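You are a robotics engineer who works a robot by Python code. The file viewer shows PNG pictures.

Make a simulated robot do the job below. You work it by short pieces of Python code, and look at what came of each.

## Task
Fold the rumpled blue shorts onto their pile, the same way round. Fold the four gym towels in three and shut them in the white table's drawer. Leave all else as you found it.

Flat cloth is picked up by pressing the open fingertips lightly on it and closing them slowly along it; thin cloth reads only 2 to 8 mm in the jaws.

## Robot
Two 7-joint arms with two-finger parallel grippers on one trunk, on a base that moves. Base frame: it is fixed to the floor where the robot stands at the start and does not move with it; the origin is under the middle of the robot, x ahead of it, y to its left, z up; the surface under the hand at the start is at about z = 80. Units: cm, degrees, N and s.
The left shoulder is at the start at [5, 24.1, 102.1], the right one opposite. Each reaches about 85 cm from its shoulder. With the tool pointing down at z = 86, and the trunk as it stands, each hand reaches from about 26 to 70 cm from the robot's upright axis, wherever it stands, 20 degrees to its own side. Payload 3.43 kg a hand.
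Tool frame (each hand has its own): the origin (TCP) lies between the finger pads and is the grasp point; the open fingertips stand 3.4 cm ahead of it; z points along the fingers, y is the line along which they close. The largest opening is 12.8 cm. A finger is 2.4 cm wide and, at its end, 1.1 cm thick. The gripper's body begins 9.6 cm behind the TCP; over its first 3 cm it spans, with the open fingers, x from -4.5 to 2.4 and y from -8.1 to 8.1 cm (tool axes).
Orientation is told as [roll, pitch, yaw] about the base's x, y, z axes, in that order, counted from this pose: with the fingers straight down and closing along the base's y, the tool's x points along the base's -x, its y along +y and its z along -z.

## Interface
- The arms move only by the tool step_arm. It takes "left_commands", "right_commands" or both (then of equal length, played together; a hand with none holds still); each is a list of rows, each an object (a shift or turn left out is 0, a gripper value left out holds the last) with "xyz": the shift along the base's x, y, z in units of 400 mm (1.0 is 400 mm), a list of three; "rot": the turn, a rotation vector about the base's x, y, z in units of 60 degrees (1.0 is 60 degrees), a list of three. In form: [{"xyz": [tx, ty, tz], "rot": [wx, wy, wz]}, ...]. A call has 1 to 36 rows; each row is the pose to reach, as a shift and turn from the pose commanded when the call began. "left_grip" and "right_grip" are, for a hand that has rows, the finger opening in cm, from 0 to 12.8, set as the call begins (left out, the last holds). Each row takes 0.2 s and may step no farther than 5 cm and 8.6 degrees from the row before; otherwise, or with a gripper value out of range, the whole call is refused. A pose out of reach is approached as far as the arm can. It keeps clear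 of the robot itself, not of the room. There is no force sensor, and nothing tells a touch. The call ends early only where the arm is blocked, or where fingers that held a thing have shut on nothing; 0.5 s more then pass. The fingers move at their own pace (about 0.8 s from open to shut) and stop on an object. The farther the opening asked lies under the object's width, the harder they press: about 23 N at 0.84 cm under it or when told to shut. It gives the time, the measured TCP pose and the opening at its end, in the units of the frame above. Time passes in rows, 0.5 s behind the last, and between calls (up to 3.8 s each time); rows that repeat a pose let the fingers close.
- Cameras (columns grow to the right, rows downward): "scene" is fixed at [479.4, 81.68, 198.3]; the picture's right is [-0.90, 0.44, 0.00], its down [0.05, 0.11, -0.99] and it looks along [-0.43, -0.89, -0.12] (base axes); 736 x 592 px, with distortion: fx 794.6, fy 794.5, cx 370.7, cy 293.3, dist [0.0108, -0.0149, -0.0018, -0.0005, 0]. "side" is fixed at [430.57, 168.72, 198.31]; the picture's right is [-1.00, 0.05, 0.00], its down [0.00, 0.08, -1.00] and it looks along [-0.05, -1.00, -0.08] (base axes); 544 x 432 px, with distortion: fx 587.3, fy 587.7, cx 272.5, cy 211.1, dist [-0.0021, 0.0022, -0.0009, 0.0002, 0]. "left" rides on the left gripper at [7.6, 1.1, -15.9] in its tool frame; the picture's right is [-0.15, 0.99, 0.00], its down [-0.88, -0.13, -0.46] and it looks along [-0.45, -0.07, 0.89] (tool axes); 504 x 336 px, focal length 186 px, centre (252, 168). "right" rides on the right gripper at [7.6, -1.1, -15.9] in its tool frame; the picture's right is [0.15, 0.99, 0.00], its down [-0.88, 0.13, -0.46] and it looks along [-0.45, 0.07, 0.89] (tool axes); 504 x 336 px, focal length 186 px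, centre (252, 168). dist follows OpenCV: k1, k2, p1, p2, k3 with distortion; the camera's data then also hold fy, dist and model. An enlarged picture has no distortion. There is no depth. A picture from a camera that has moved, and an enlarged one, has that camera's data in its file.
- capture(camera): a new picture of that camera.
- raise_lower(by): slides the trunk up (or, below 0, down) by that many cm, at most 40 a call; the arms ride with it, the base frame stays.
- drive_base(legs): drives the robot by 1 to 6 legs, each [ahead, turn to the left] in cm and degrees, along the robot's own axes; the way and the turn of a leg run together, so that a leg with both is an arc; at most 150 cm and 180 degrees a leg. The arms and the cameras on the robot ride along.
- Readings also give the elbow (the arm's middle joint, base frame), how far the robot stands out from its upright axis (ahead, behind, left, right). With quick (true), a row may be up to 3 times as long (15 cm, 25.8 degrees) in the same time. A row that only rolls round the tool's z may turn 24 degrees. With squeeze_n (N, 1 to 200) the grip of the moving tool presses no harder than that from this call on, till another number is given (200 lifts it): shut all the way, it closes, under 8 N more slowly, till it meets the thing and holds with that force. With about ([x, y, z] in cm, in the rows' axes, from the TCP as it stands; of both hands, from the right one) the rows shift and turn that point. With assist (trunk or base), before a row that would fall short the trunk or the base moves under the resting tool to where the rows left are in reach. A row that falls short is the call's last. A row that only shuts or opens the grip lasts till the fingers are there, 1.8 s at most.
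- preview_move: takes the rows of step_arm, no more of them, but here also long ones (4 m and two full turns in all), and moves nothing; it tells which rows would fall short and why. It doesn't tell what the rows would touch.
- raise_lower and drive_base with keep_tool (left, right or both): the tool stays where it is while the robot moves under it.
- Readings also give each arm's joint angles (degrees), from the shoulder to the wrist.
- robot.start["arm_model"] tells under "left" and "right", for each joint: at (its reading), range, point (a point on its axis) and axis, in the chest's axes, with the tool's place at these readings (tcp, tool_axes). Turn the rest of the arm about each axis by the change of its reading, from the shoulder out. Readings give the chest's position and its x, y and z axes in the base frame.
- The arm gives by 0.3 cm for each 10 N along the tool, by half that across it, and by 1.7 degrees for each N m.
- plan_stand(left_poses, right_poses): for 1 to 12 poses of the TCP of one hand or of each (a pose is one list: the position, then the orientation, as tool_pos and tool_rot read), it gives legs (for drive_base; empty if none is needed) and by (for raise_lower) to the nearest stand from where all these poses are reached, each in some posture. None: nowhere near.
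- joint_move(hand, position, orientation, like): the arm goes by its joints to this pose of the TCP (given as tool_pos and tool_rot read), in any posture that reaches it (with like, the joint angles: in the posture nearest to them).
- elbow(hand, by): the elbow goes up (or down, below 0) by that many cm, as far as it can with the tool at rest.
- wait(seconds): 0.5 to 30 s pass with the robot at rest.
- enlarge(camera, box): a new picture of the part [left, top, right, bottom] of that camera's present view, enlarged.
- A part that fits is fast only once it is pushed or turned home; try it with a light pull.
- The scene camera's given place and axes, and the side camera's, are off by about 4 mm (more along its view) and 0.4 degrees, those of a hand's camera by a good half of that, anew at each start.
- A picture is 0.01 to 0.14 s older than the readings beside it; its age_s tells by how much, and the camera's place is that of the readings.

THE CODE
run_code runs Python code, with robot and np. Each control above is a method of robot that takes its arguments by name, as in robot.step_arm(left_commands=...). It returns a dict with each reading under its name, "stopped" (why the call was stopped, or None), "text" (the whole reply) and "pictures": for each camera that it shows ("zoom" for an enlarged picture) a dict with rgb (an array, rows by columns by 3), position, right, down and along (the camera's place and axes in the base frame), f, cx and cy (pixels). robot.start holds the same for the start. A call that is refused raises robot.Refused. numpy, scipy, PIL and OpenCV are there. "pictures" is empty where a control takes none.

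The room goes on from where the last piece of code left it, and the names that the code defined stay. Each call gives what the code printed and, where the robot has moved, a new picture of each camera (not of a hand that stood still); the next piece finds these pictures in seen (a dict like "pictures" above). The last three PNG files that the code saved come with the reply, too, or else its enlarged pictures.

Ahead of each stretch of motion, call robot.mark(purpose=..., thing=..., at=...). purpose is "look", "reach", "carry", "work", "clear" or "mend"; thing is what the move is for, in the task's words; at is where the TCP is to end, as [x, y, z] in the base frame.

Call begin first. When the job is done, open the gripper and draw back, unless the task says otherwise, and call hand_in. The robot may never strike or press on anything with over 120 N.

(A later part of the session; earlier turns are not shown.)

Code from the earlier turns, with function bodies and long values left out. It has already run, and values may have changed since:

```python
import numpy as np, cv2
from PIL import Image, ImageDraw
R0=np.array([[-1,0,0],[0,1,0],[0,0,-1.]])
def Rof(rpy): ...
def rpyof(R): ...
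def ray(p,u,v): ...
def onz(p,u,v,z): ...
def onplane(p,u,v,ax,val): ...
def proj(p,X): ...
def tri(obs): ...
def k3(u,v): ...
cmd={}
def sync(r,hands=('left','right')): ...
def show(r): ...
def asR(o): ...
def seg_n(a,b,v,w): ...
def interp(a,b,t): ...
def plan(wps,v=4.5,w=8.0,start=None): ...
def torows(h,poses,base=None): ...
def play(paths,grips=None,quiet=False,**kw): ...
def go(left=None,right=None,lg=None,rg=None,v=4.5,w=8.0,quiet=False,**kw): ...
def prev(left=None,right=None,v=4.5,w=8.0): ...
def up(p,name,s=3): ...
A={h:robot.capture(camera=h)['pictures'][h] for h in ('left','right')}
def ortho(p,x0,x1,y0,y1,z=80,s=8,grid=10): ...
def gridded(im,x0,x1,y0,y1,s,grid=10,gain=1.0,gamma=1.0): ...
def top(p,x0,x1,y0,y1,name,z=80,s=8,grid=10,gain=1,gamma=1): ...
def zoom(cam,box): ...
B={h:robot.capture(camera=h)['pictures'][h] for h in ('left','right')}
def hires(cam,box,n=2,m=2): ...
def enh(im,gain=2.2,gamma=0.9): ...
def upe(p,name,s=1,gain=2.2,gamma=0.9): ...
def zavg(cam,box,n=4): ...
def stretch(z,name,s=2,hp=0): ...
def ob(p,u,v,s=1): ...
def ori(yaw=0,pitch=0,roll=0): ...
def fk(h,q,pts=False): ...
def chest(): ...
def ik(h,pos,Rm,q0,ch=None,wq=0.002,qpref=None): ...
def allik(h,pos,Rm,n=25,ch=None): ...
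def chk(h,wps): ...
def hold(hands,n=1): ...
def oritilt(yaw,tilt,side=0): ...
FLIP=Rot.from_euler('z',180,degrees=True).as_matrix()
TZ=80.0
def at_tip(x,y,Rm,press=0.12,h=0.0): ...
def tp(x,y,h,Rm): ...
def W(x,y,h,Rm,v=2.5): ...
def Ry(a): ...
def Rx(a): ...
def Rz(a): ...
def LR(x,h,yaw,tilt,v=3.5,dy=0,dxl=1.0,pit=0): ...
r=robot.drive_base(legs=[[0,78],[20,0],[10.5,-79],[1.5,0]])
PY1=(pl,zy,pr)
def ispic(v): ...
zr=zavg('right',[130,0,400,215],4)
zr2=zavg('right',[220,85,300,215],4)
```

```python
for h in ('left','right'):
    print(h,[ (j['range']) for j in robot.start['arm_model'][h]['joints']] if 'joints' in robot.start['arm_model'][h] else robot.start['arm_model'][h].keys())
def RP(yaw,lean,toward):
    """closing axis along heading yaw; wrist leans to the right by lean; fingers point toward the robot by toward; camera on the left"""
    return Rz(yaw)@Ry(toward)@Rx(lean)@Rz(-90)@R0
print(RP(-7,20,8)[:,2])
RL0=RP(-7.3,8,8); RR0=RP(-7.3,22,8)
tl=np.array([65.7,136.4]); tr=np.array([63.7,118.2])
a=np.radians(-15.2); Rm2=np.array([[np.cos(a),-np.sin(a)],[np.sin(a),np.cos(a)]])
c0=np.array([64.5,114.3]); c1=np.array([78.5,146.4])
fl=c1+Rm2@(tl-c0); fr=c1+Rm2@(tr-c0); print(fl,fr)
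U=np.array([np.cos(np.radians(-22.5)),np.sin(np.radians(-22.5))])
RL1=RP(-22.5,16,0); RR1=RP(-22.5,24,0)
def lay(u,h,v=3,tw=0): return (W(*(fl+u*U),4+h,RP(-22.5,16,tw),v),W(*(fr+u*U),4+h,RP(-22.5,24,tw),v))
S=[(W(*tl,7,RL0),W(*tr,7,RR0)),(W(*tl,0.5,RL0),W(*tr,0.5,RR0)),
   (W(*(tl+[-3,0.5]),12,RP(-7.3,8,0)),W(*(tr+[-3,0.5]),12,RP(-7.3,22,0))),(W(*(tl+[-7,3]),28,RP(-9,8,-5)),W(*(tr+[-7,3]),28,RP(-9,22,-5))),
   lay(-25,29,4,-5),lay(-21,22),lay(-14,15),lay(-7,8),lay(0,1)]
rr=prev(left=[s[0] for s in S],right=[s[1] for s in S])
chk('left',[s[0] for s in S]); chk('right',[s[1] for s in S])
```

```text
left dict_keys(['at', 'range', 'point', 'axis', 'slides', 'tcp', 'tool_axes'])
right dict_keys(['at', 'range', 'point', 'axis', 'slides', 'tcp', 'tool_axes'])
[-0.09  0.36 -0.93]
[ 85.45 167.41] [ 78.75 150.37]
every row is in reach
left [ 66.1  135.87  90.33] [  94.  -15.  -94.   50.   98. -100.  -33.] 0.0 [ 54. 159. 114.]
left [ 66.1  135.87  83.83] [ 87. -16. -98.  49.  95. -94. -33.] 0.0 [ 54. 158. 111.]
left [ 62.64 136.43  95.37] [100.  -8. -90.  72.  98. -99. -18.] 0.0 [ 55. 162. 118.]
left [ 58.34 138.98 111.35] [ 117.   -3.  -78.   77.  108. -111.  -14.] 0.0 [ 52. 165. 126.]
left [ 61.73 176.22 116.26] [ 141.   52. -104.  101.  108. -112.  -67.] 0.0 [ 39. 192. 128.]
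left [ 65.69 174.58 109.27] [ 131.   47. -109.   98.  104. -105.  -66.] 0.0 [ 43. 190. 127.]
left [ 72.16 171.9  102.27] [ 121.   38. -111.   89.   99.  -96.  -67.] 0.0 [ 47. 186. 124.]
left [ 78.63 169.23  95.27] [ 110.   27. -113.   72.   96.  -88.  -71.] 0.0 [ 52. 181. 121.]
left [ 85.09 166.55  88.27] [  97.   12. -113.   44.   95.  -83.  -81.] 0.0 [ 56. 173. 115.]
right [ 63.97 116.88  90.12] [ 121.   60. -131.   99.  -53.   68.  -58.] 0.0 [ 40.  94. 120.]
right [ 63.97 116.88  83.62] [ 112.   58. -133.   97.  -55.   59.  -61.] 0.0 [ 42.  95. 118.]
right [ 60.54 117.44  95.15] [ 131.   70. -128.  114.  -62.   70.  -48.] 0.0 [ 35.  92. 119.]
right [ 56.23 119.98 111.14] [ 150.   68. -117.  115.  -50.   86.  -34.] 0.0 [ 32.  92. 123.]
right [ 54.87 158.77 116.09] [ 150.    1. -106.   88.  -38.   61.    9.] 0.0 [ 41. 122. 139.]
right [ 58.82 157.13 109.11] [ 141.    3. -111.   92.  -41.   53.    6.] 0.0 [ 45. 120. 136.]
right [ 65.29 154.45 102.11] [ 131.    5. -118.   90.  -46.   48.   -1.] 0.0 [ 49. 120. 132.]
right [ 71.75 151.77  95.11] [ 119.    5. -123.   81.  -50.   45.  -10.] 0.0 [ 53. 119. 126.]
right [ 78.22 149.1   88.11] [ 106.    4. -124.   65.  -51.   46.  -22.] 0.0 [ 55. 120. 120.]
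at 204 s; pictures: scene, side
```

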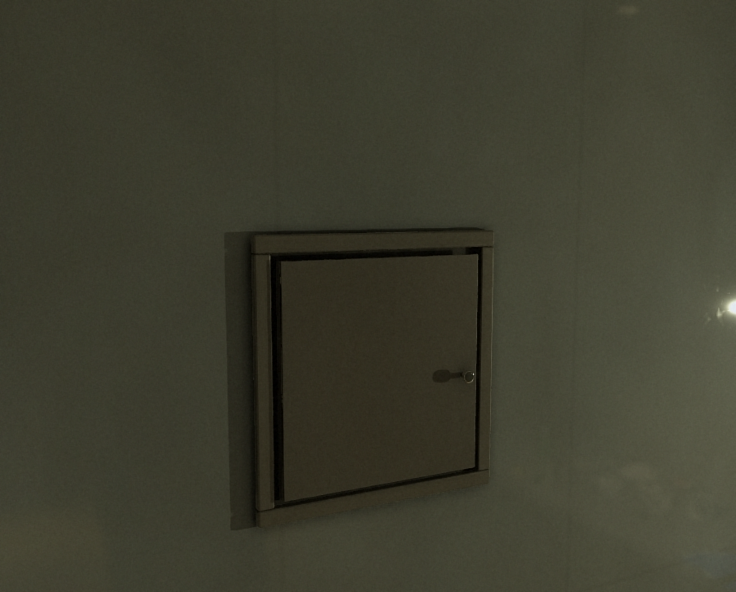

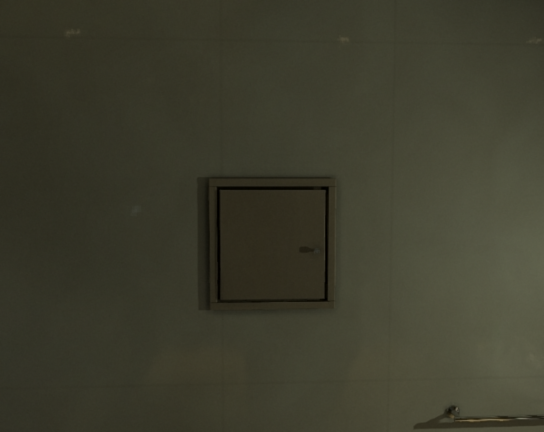

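```python
RL0=RP(-7.3,8,8); RR0=RP(-7.3,16,8)
tl=np.array([65.5,136.4]); tr=np.array([63.5,118.2])
robot.mark(purpose='reach',thing='blue shorts',at=list(tp(*tl,0.3,RL0)))
wl=[W(65,143,13,RL0,4.5),W(*tl,4,RL0,3)]; wr=[W(63,121,13,RR0,4.5),W(*tr,4,RR0,3)]
rr=prev(left=wl,right=wr)
if 'every row' in rr['text']:
    r=go(left=wl,right=wr,lg=5.2,rg=5.2)
pl=robot.capture(camera='left')['pictures']['left']; pr=robot.capture(camera='right')['pictures']['right']
def tipmarks(p,R_,t,w,name,h=0.5,gain=2.2,s=2):
    q=dict(p); im=enh(p['rgb'],gain,0.8).copy()
    im=cv2.resize(im,None,fx=s,fy=s,interpolation=cv2.INTER_CUBIC)
    yv=R_[:,1].copy(); yv[2]=0; yv/=np.linalg.norm(yv); xv=np.array([-yv[1],yv[0],0])
    for sg in (-1,1):
        c=np.array([t[0],t[1],TZ+h])
        pts=[proj(p,c+sg*yv*(w/2+a)+xv*b) for a,b in ((0,-1.1),(0,1.1),(1.1,1.1),(1.1,-1.1))]
        cv2.polylines(im,[(np.array(pts)*s).round().astype(np.int32)],True,(255,0,0),1)
    Image.fromarray(im).rotate(180).save(name)
tipmarks(zavg('left',[170,70,350,190]),RL0,tl,5.2,'l.png'); tipmarks(zavg('right',[160,70,340,190]),RR0,tr,5.2,'r.png')
```

```text
every row is in reach
left [65.88, 135.86, 87.31] [-7.9, 7.9, -98.3] w 5.24 elb [54.5, 158.6, 113.2] q [93.1, -15.0, -99.2, 51.2, 101.0, -95.1, -32.1]
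right [63.87, 117.21, 87.22] [-8.4, 15.8, -99.5] w 5.17 elb [41.8, 94.9, 117.9] q [113.1, 58.0, -124.9, 99.5, -61.9, 69.0, -51.3]
t 207.3 base [20.19, 144.45, -0.1] chest [20.04, 144.47, 111.94] stopped None
at 207 s; pictures: scene, right, left, side, l.png, r.png
```

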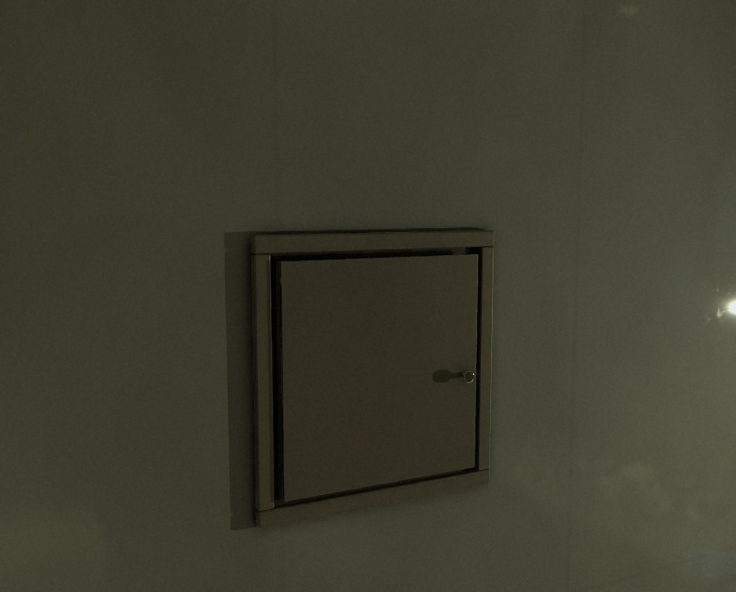

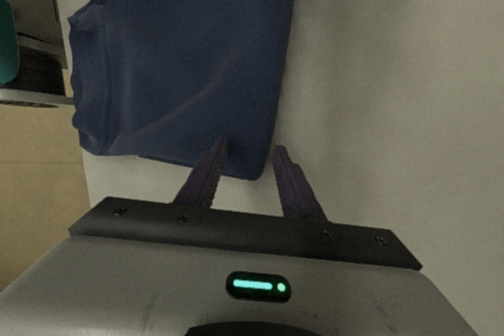

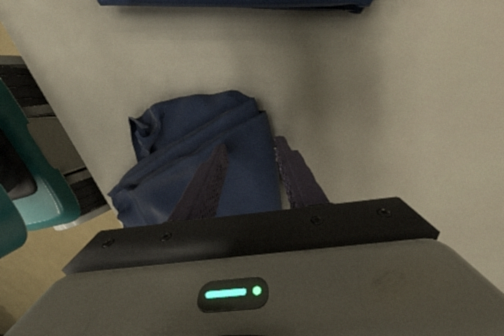

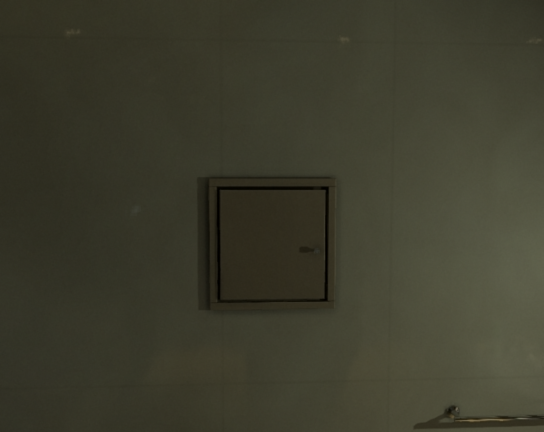

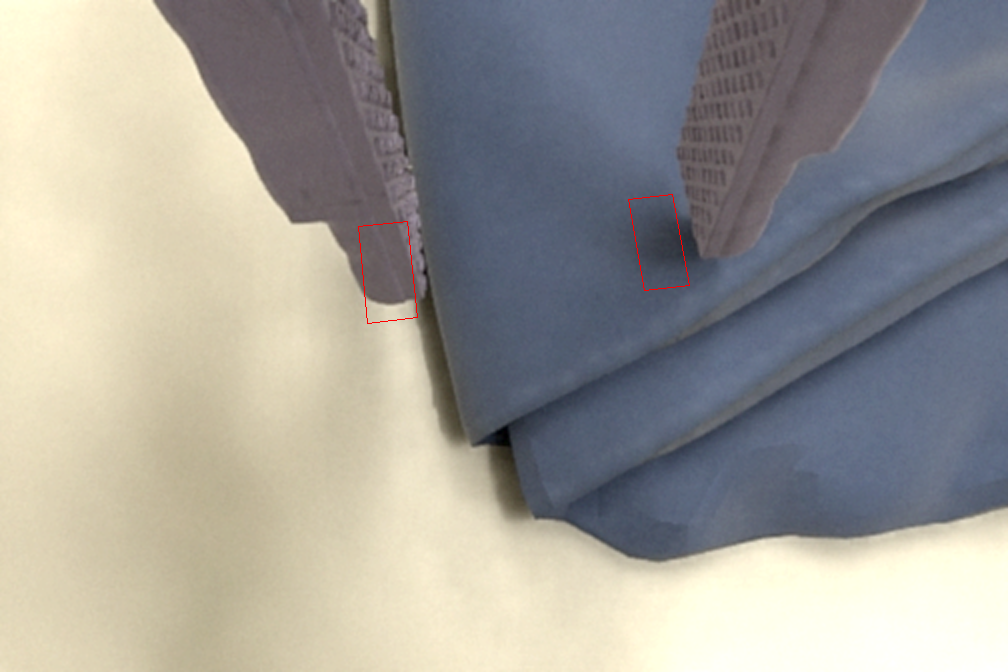

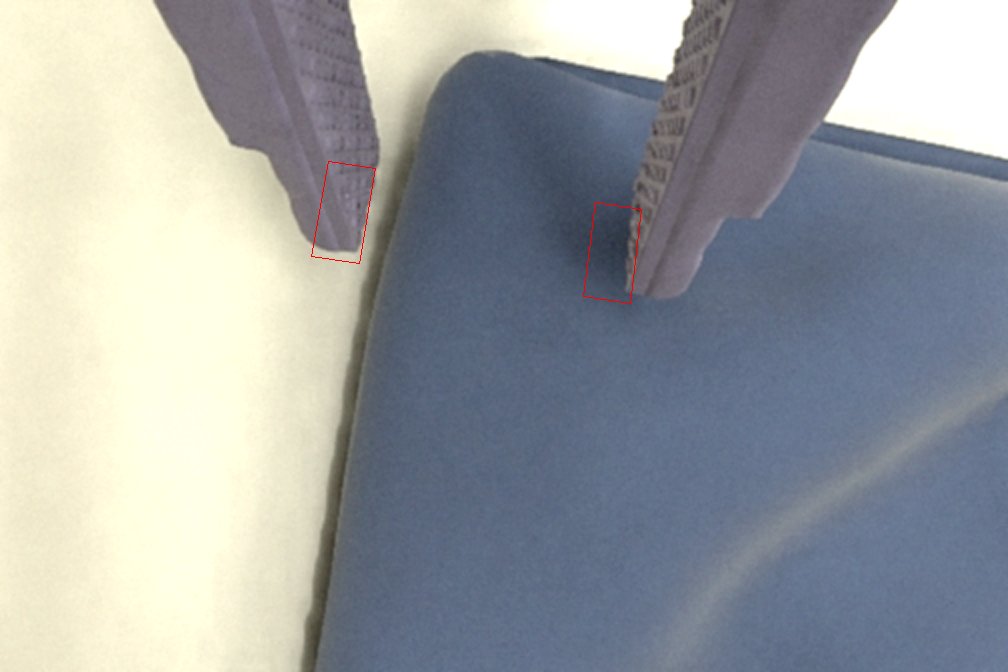

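```python
tl=np.array([65.8,136.2]); tr=np.array([63.7,118.2])
r=go(left=[W(*tl,0.3,RL0,1.5)],right=[W(*tr,0.45,RR0,1.5)])
d=np.array([-0.99,0.127,0])
r=play({h:[(cmd[h][0]+d*k,cmd[h][1]) for k in (0,0,0.2,0.4,0.6,0.8,0.8)] for h in ('left','right')},{'left':0,'right':0},squeeze_n=30)
upe(zavg('left',[170,70,350,190]),'l.png',2,2.4,0.8); upe(zavg('right',[160,70,340,190]),'r.png',2,2.4,0.8)
```

```text
left [66.13, 135.69, 83.9] [-7.8, 8.0, -98.2] w 5.24 elb [54.3, 157.9, 111.1] q [89.1, -16.3, -100.7, 48.3, 98.5, -92.6, -33.5]
right [64.02, 117.25, 84.04] [-8.2, 15.8, -99.4] w 5.17 elb [42.6, 95.2, 116.7] q [108.7, 57.0, -125.3, 98.3, -63.7, 65.0, -52.3]
t 208.2 base [20.19, 144.45, -0.1] chest [19.95, 144.49, 111.97] stopped None
left [65.52, 135.69, 84.11] [-7.6, 7.5, -98.0] w 1.1 elb [54.5, 158.6, 111.3] q [89.4, -14.9, -100.1, 51.6, 98.3, -92.3, -31.3]
right [63.52, 117.49, 84.2] [-7.9, 16.1, -99.4] w 0.87 elb [42.1, 94.9, 116.6] q [109.0, 58.0, -125.1, 100.0, -64.3, 64.8, -51.4]
t 211.3 base [20.19, 144.45, -0.1] chest [19.96, 144.5, 111.94] stopped None
at 211 s; pictures: scene, right, left, side, l.png, r.png
```

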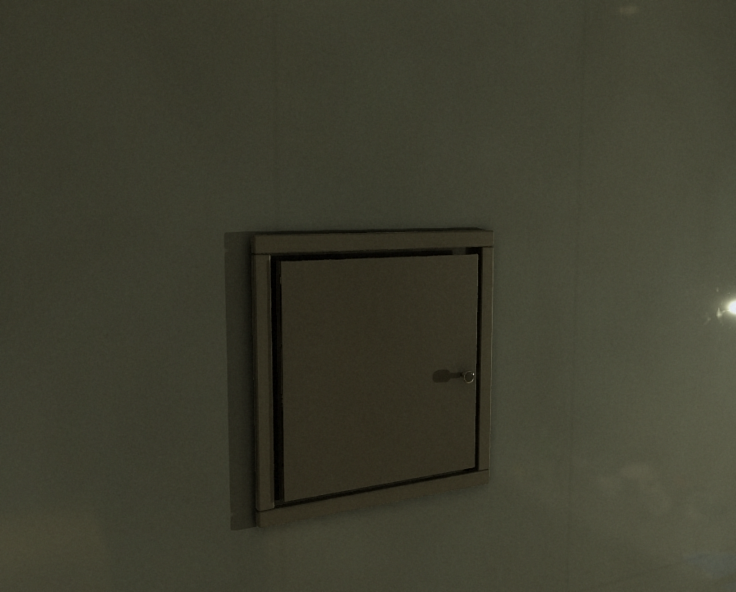

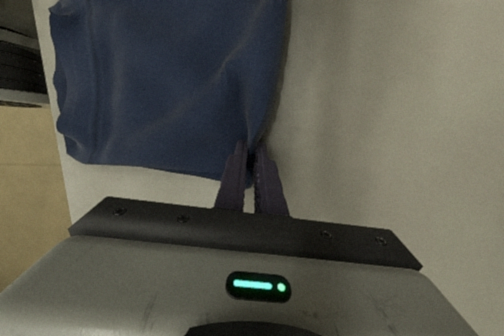

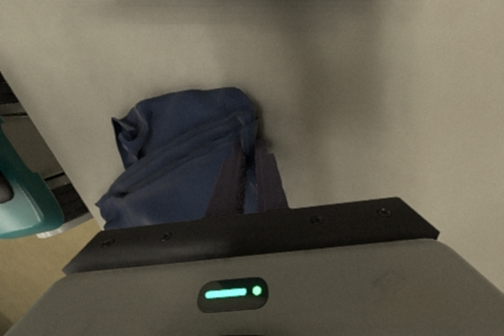

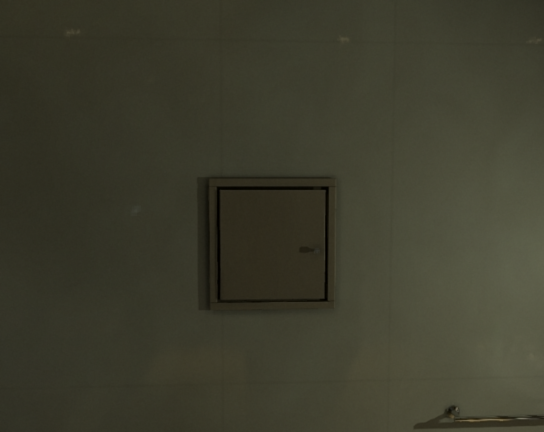

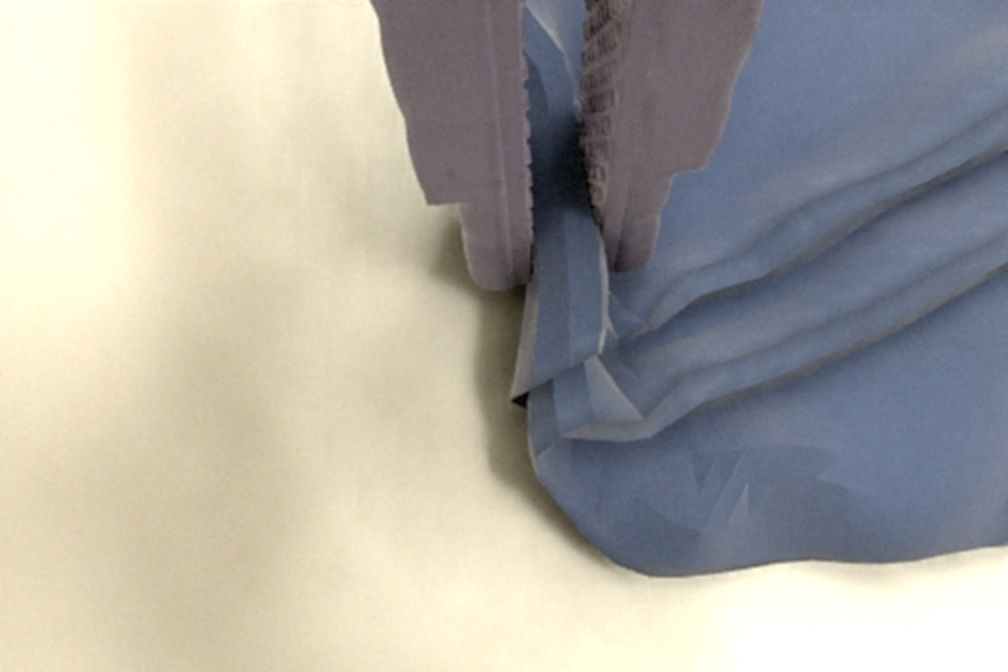

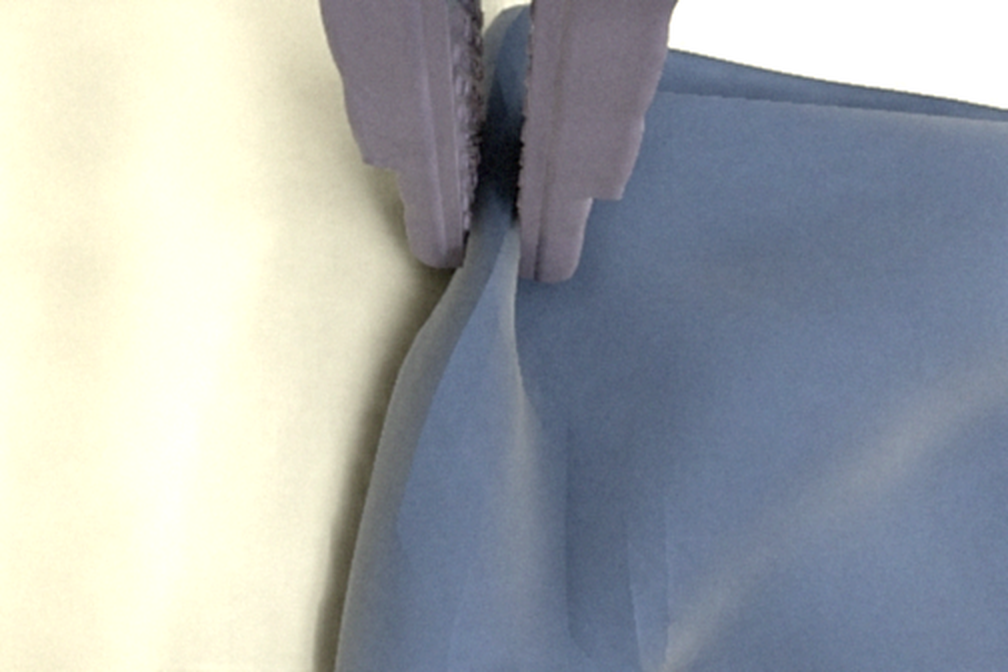

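```python
tl=np.array([65.0,136.3]); tr=np.array([62.9,118.4])
fl=c1+Rm2@(tl-c0); fr=c1+Rm2@(tr-c0); print(fl,fr)
def lay(u,h,v=3,tw=0,dv=0):
    V=np.array([-U[1],U[0]])
    return (W(*(fl+u*U+dv*V),4+h,RP(-22.5,13,tw),v),W(*(fr+u*U+dv*V),4+h,RP(-22.5,20,tw),v))
S=[(W(*(tl+[-1,0.1]),5,RP(-7.3,8,5),2.5),W(*(tr+[-1,0.1]),5,RP(-7.3,16,5),2.5)),
   (W(*(tl+[-5,0.6]),16,RP(-7.3,8,0),3.5),W(*(tr+[-5,0.6]),16,RP(-7.3,16,0),3.5)),
   (W(*(tl+[-9,2]),28,RP(-8,8,-4),4),W(*(tr+[-9,2]),28,RP(-8,16,-4),4)),
   (W(*(tl+[-8,10]),32.5,RP(-11,9,-5),4),W(*(tr+[-9,10.2]),32.5,RP(-11,17,-5),4)),
   lay(-23.5,28.5,3.5,-5,-4),lay(-23.5,28,2,-5)]
robot.mark(purpose='carry',thing='blue shorts',at=list(lay(0,1)[0][0]))
rr=prev(left=[s[0] for s in S],right=[s[1] for s in S])
if 'every row' in rr['text']:
    r=go(left=[s[0] for s in S],right=[s[1] for s in S],squeeze_n=200)
pl=robot.capture(camera='left')['pictures']['left']; pr=robot.capture(camera='right')['pictures']['right']
upe(pl,'l.png',2,1.7); upe(pr,'r.png',2,1.7)
```

```text
[ 84.75 167.5 ] [ 78.03 150.78]
every row is in reach
left [62.41, 175.93, 115.29] [5.3, 12.9, -111.3] w 0.8 elb [37.9, 191.5, 128.6] q [144.6, 51.2, -112.2, 99.4, 111.5, -106.6, -69.1]
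right [55.68, 158.83, 115.13] [5.3, 19.8, -110.5] w 0.8 elb [43.1, 123.1, 137.1] q [144.9, -1.6, -102.0, 83.7, -42.5, 68.3, 10.5]
t 216.7 base [20.19, 144.45, -0.1] chest [20.05, 144.46, 112.05] stopped None
at 217 s; pictures: scene, right, left, side, l.png, r.png
```

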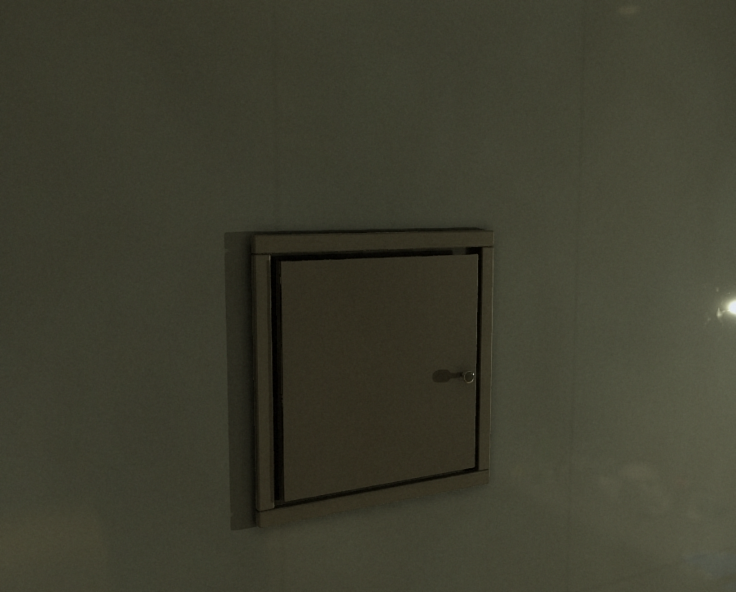

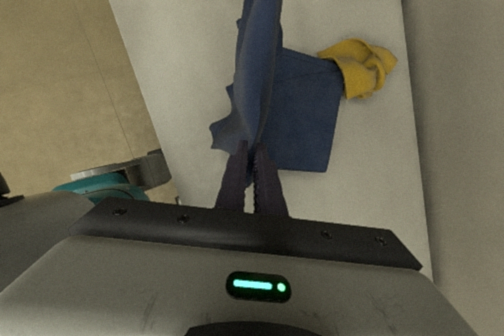

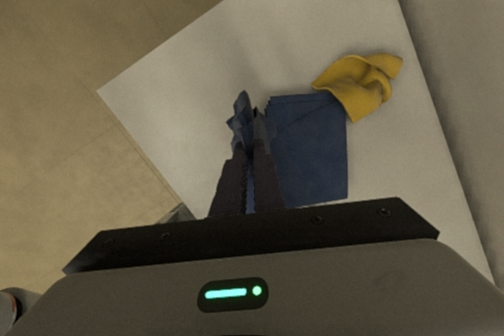

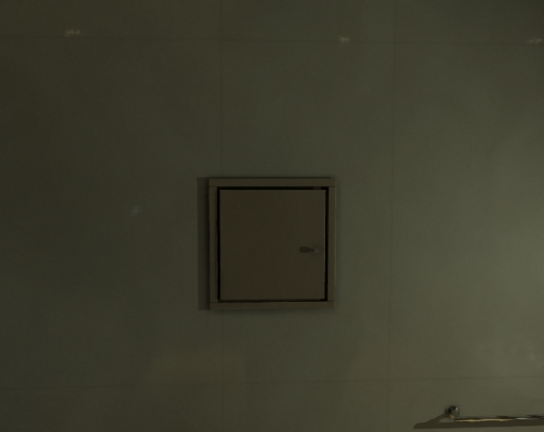

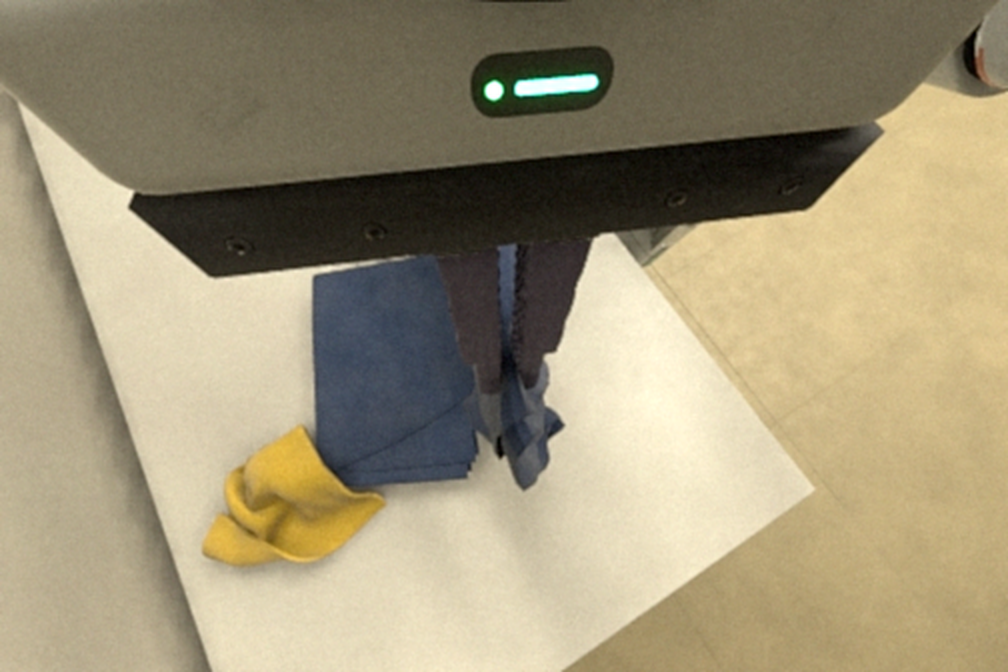

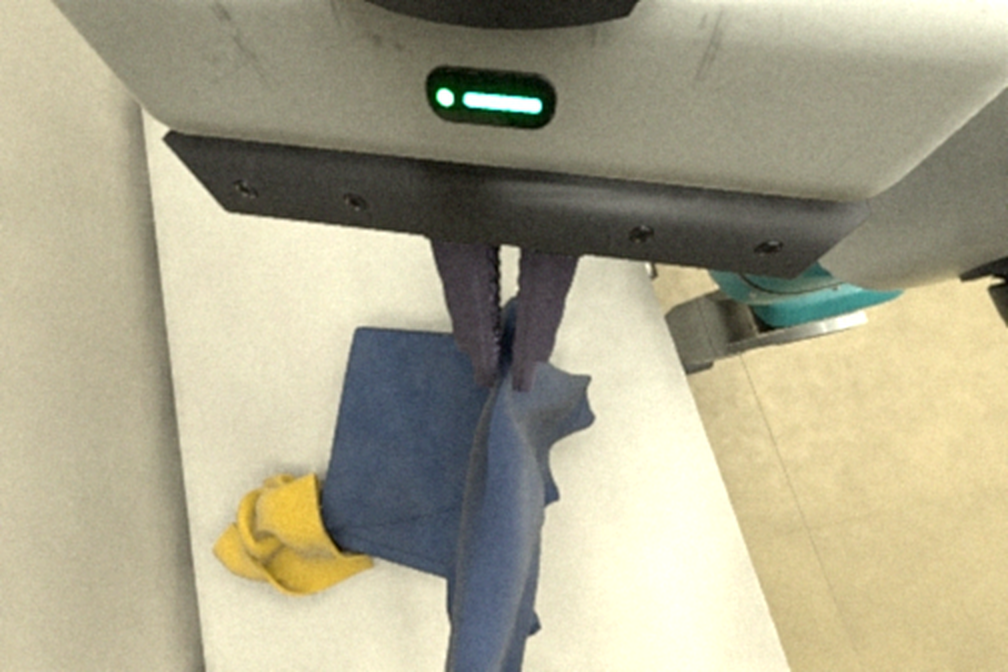

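```python
zr=zavg('right',[190,10,310,190],6); upe(zr,'z.png',2,2.6,0.7)
zl=zavg('left',[205,80,295,165],6); upe(zl,'z2.png',2,2.8,0.7)
YL=zavg('left',[305,45,410,130],6); YR=zavg('right',[312,30,402,105],6); upe(YL,'z3.png',2,1.7,0.8)
```

```text
at 218 s; pictures: z.png, z2.png, z3.png
```

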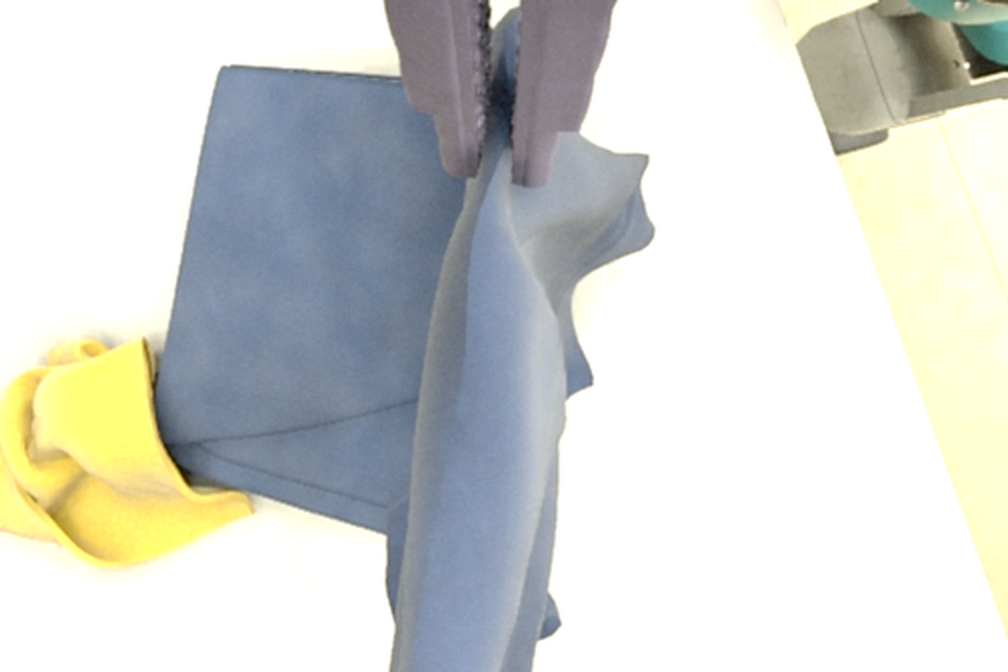

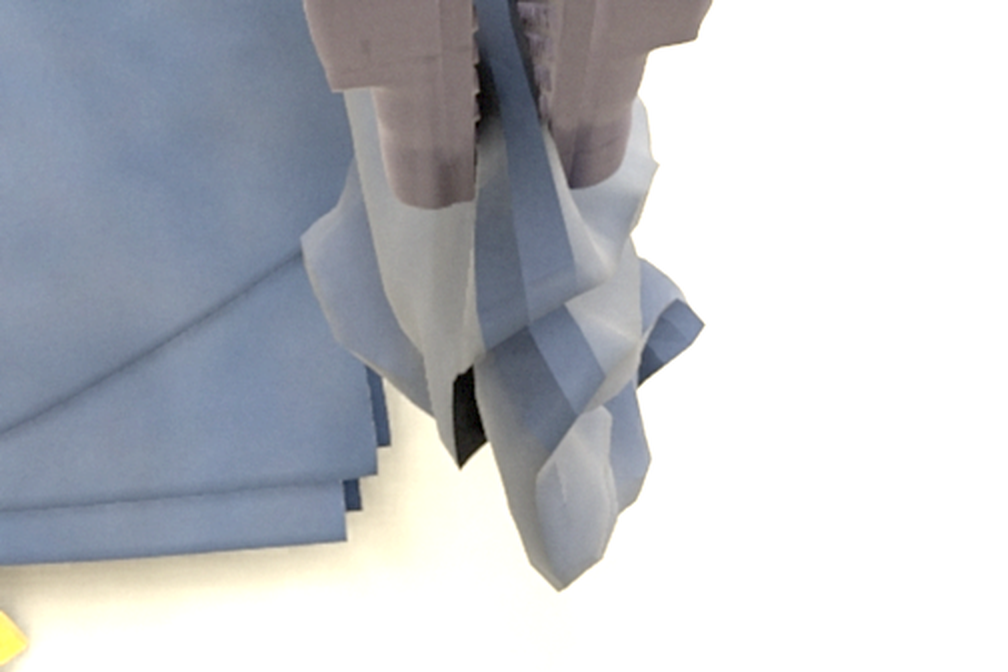

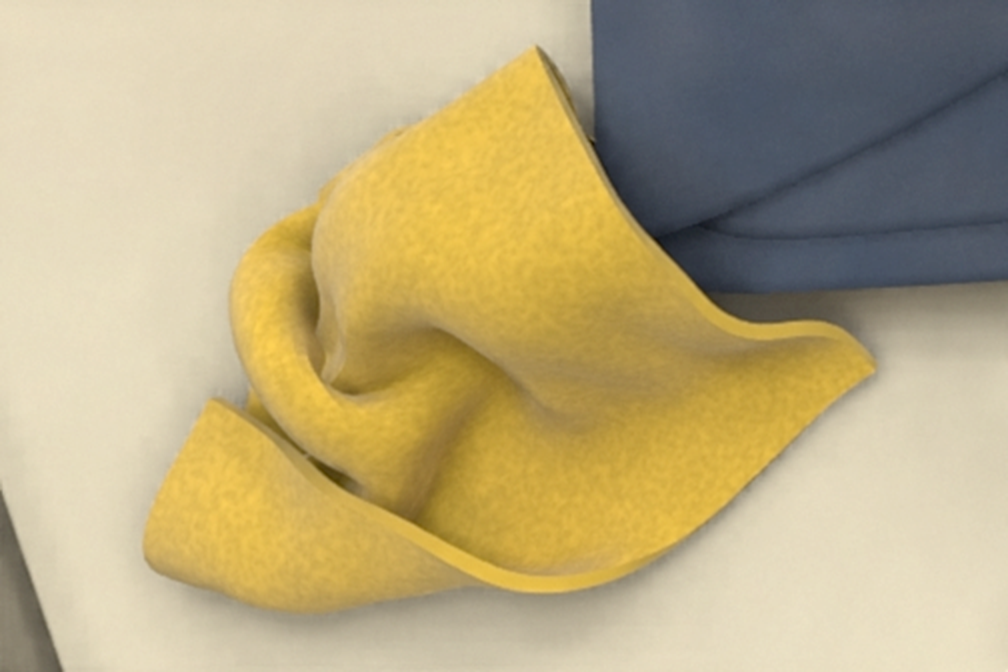

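```python
S=[lay(-23.3,25,2,-5),lay(-16,16.2,2.5,-4),lay(-8,8.6,2.5,-2),lay(-2.5,4.2,2.5,0),lay(0,1.8,2,2)]
rr=prev(left=[s[0] for s in S],right=[s[1] for s in S])
if 'every row' in rr['text']:
    r=go(left=[s[0] for s in S],right=[s[1] for s in S])
pl=robot.capture(camera='left')['pictures']['left']; pr=robot.capture(camera='right')['pictures']['right']
upe(pl,'l.png',2,1.9); upe(pr,'r.png',2,1.9)
top(pr,45,100,135,190,'t.png',s=14,grid=5,gain=2.2,z=85)
```

```text
every row is in reach
left [84.42, 166.8, 89.5] [-2.0, 12.9, -112.8] w 0.84 elb [55.6, 172.8, 116.1] q [98.9, 11.3, -116.2, 40.6, 101.6, -84.2, -85.4]
right [77.46, 149.78, 89.39] [-2.7, 20.5, -113.3] w 0.84 elb [55.4, 120.6, 118.7] q [103.8, 2.7, -118.4, 60.3, -53.2, 55.6, -21.4]
t 221.8 base [20.18, 144.45, -0.1] chest [19.88, 144.44, 112.23] stopped None
at 222 s; pictures: scene, right, left, side, l.png, r.png, t.png
```

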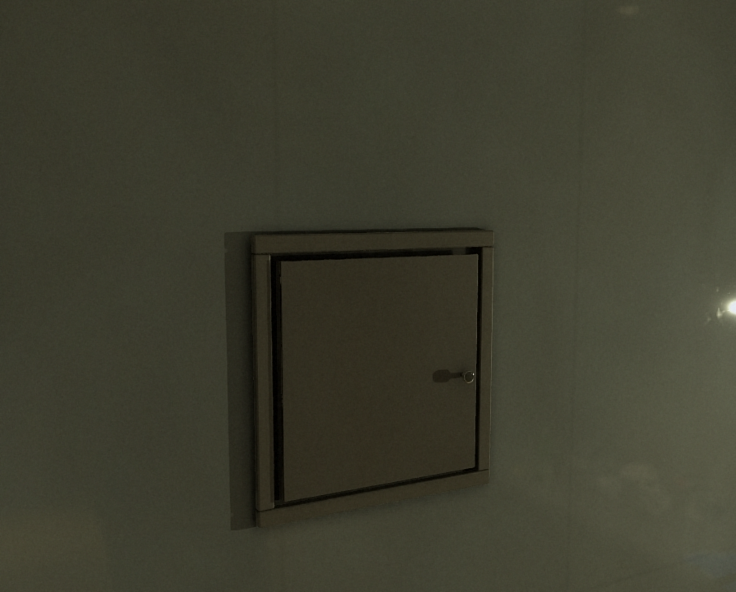

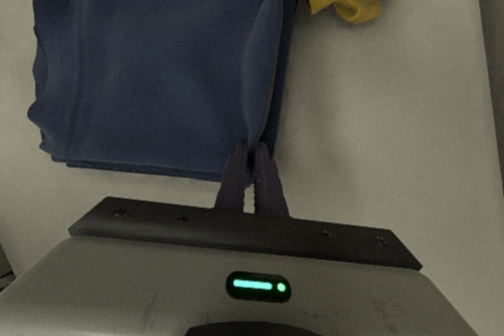

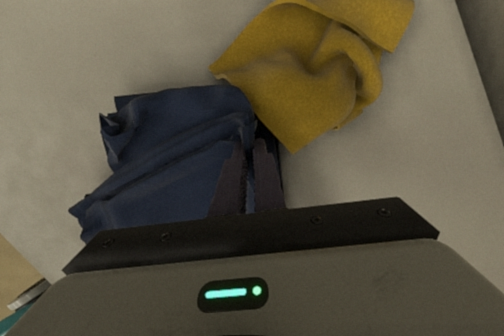

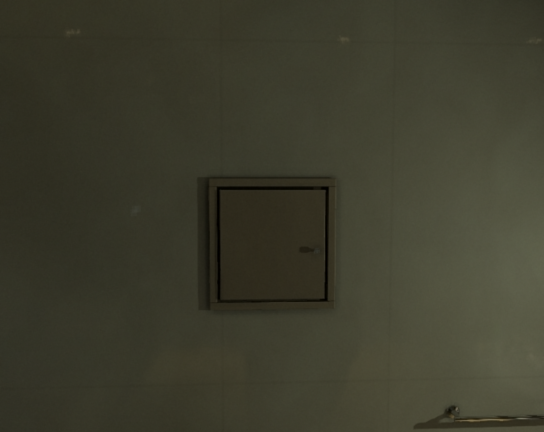

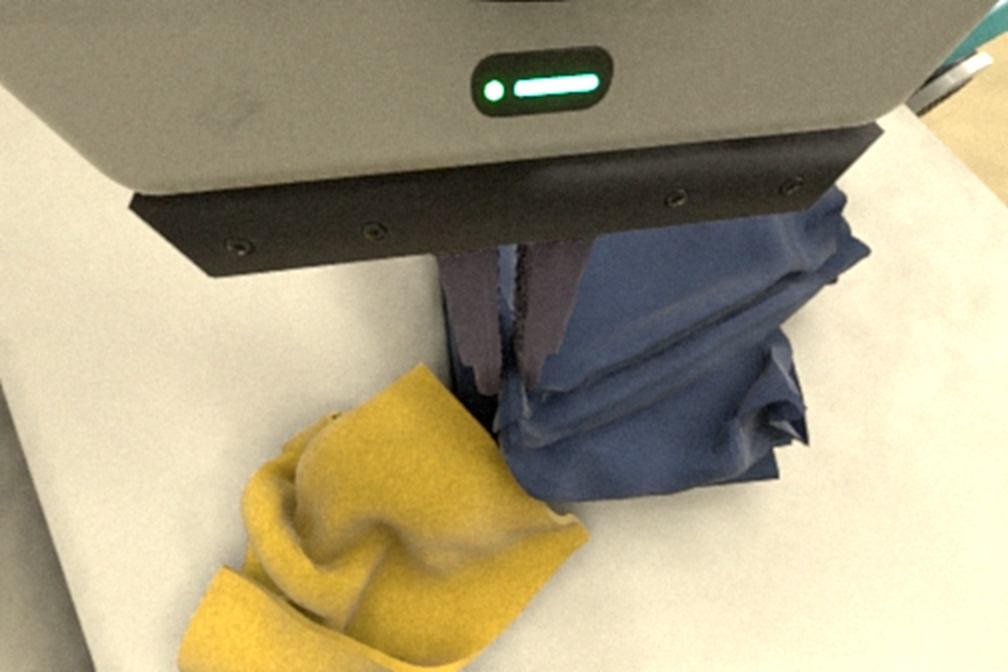

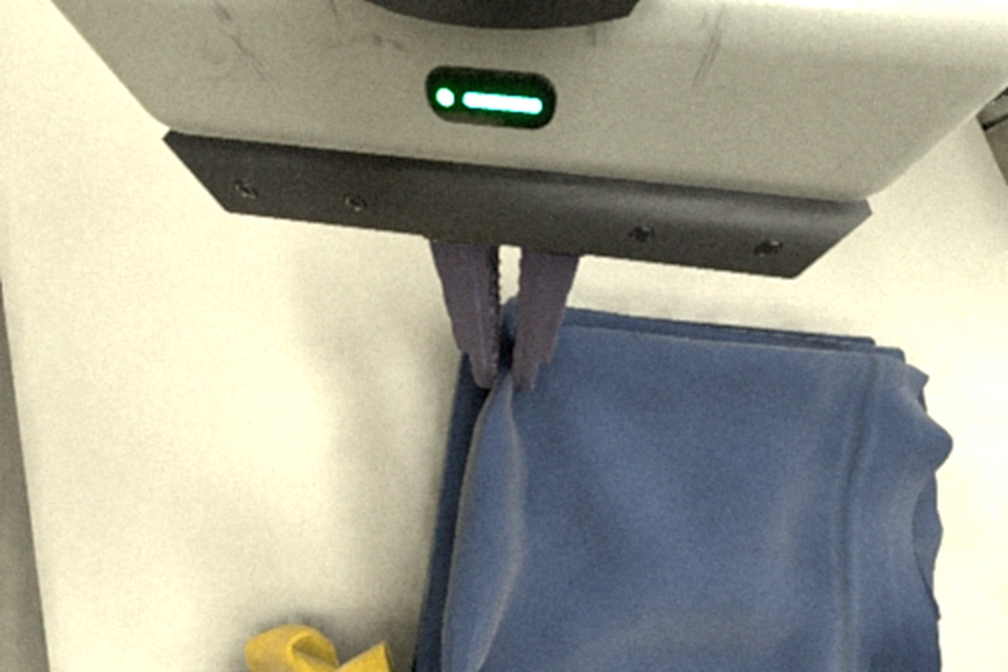

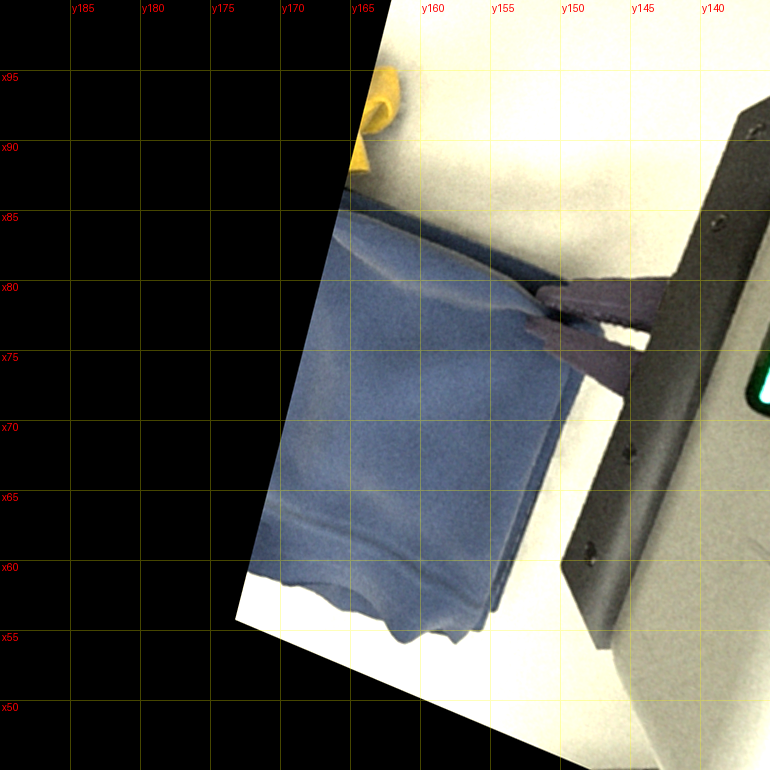

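```python
robot.mark(purpose='clear',thing='blue shorts',at=[62,168,108])
pL=cmd['left'][0]; pR=cmd['right'][0]; U3=np.array([U[0],U[1],0])
wl=[(pL,None),(pL+0.3*U3+[0,0,0.2],None,0.2),(pL+1.2*U3+[0,0,3.5],None,1.8),(pL+[-2,0,10],None,3.5),([68,165,108],oritilt(-95,5))]
wr=[(pR,None),(pR+0.3*U3+[0,0,0.2],None,0.2),(pR+1.2*U3+[0,0,3.5],None,1.8),(pR+[-2,-2,10],None,3.5),([64,138,108],oritilt(85,15)@FLIP)]
rr=prev(left=wl,right=wr)
if 'every row' in rr['text']:
    r=go(left=wl,right=wr,lg=3.2,rg=3.4)
pl=robot.capture(camera='left')['pictures']['left']; pr=robot.capture(camera='right')['pictures']['right']
upe(zavg('left',[170,10,420,215]),'l.png',2,2.0,0.8); upe(zavg('right',[180,0,390,150]),'r.png',2,2.2,0.8)
top(pl,45,110,135,195,'t.png',s=12,grid=5,gain=2.2,z=85)
```

```text
every row is in reach
left [67.95, 165.02, 108.01] [0.3, -4.8, -95.1] w 3.23 elb [45.6, 186.6, 126.8] q [127.3, 39.0, -109.2, 86.6, 121.4, -93.9, -50.1]
right [64.04, 137.93, 108.01] [0.3, 15.4, -95.1] w 3.42 elb [46.5, 106.9, 130.0] q [131.3, 29.1, -110.5, 95.0, -48.1, 75.4, -26.9]
t 230.1 base [20.19, 144.45, -0.1] chest [20.06, 144.45, 112.04] stopped None
at 230 s; pictures: scene, right, left, side, l.png, r.png, t.png
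```

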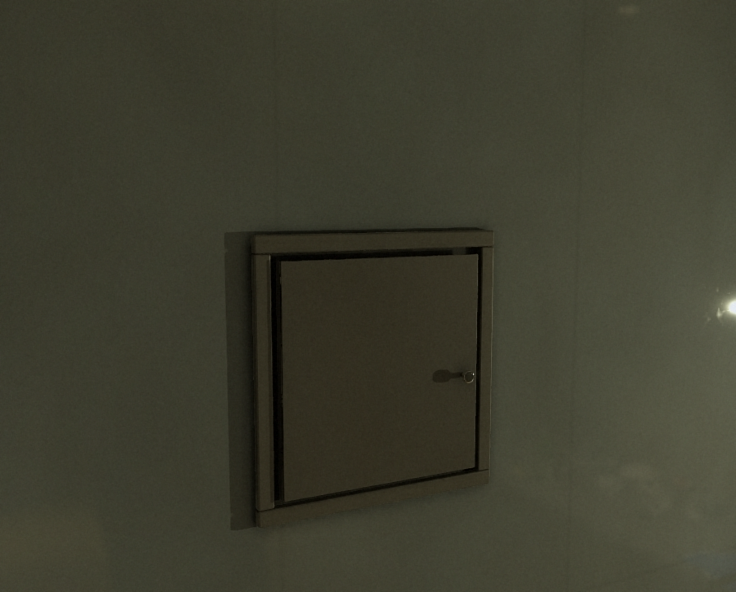

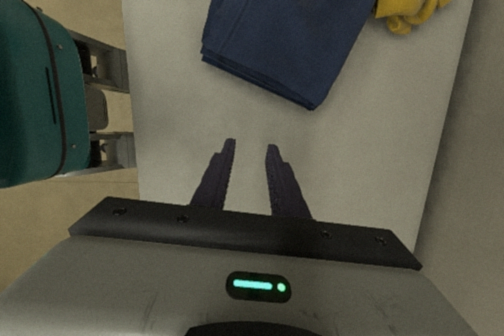

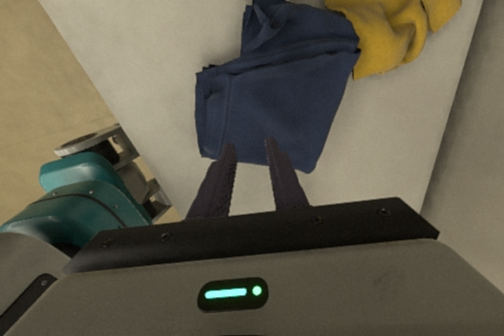

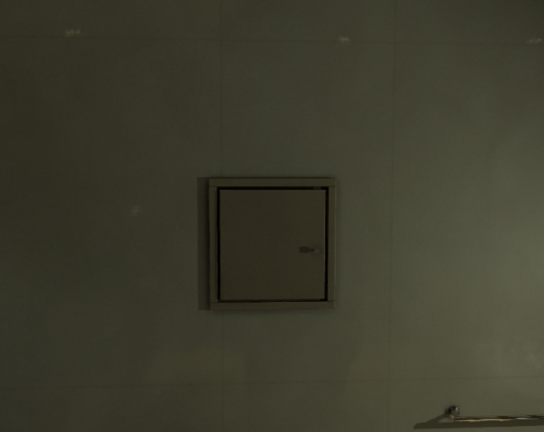

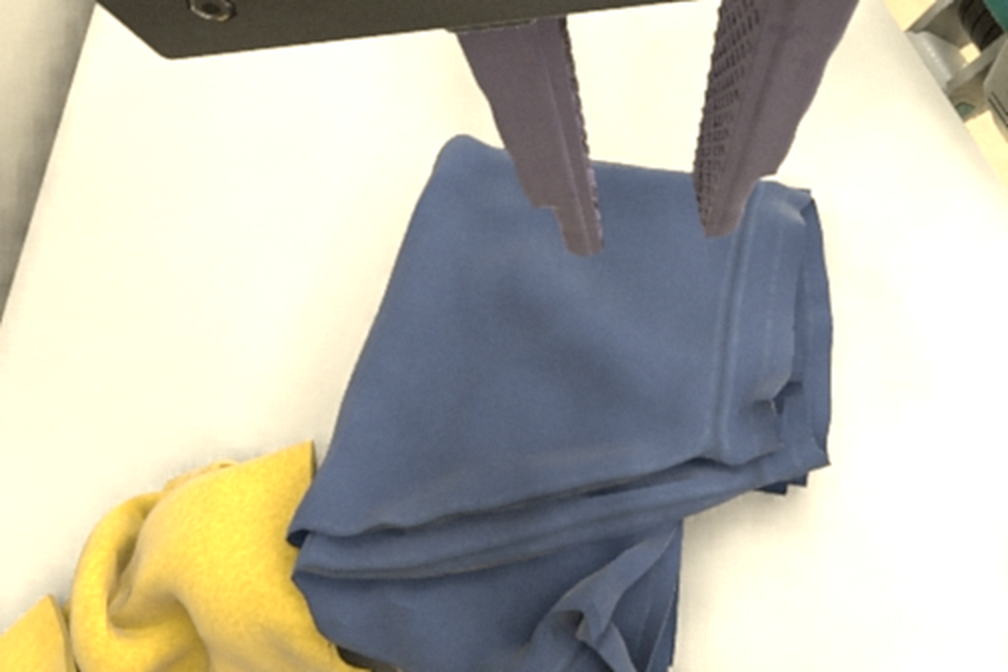

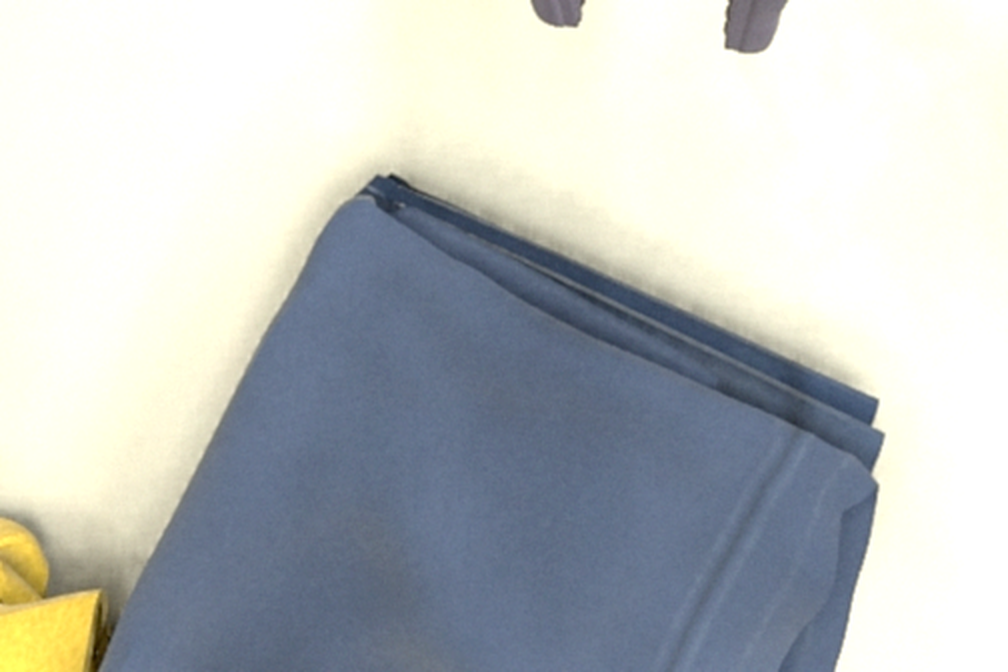

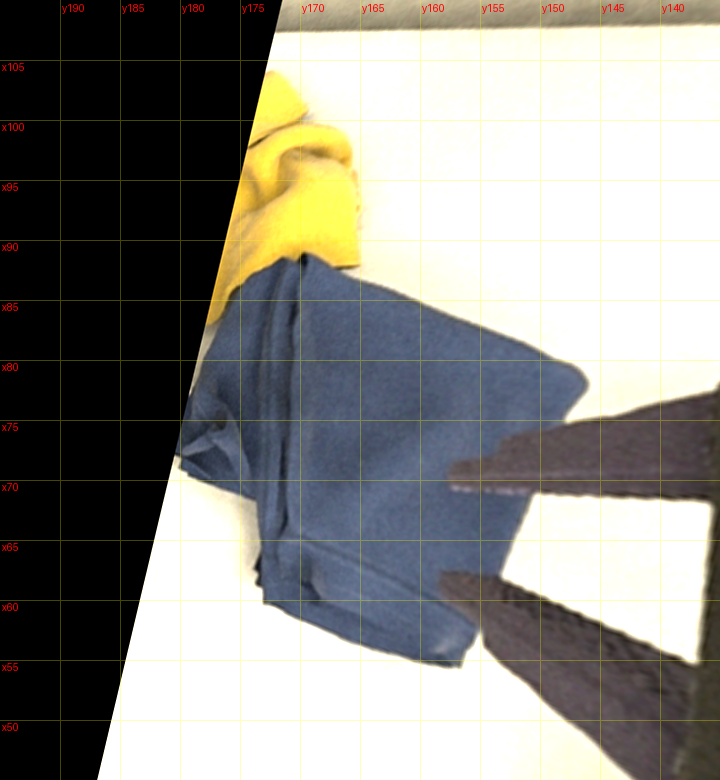

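```python
zb=zavg('left',[225,0,325,66],8); upe(zb,'z.png',2,2.8,0.7)
X,e=tri([ob(PY1[0],0,0,2)]*1+[ob(pl,0,0,2)]) if False else (None,None)
```

```text
at 230 s; pictures: z.png
```

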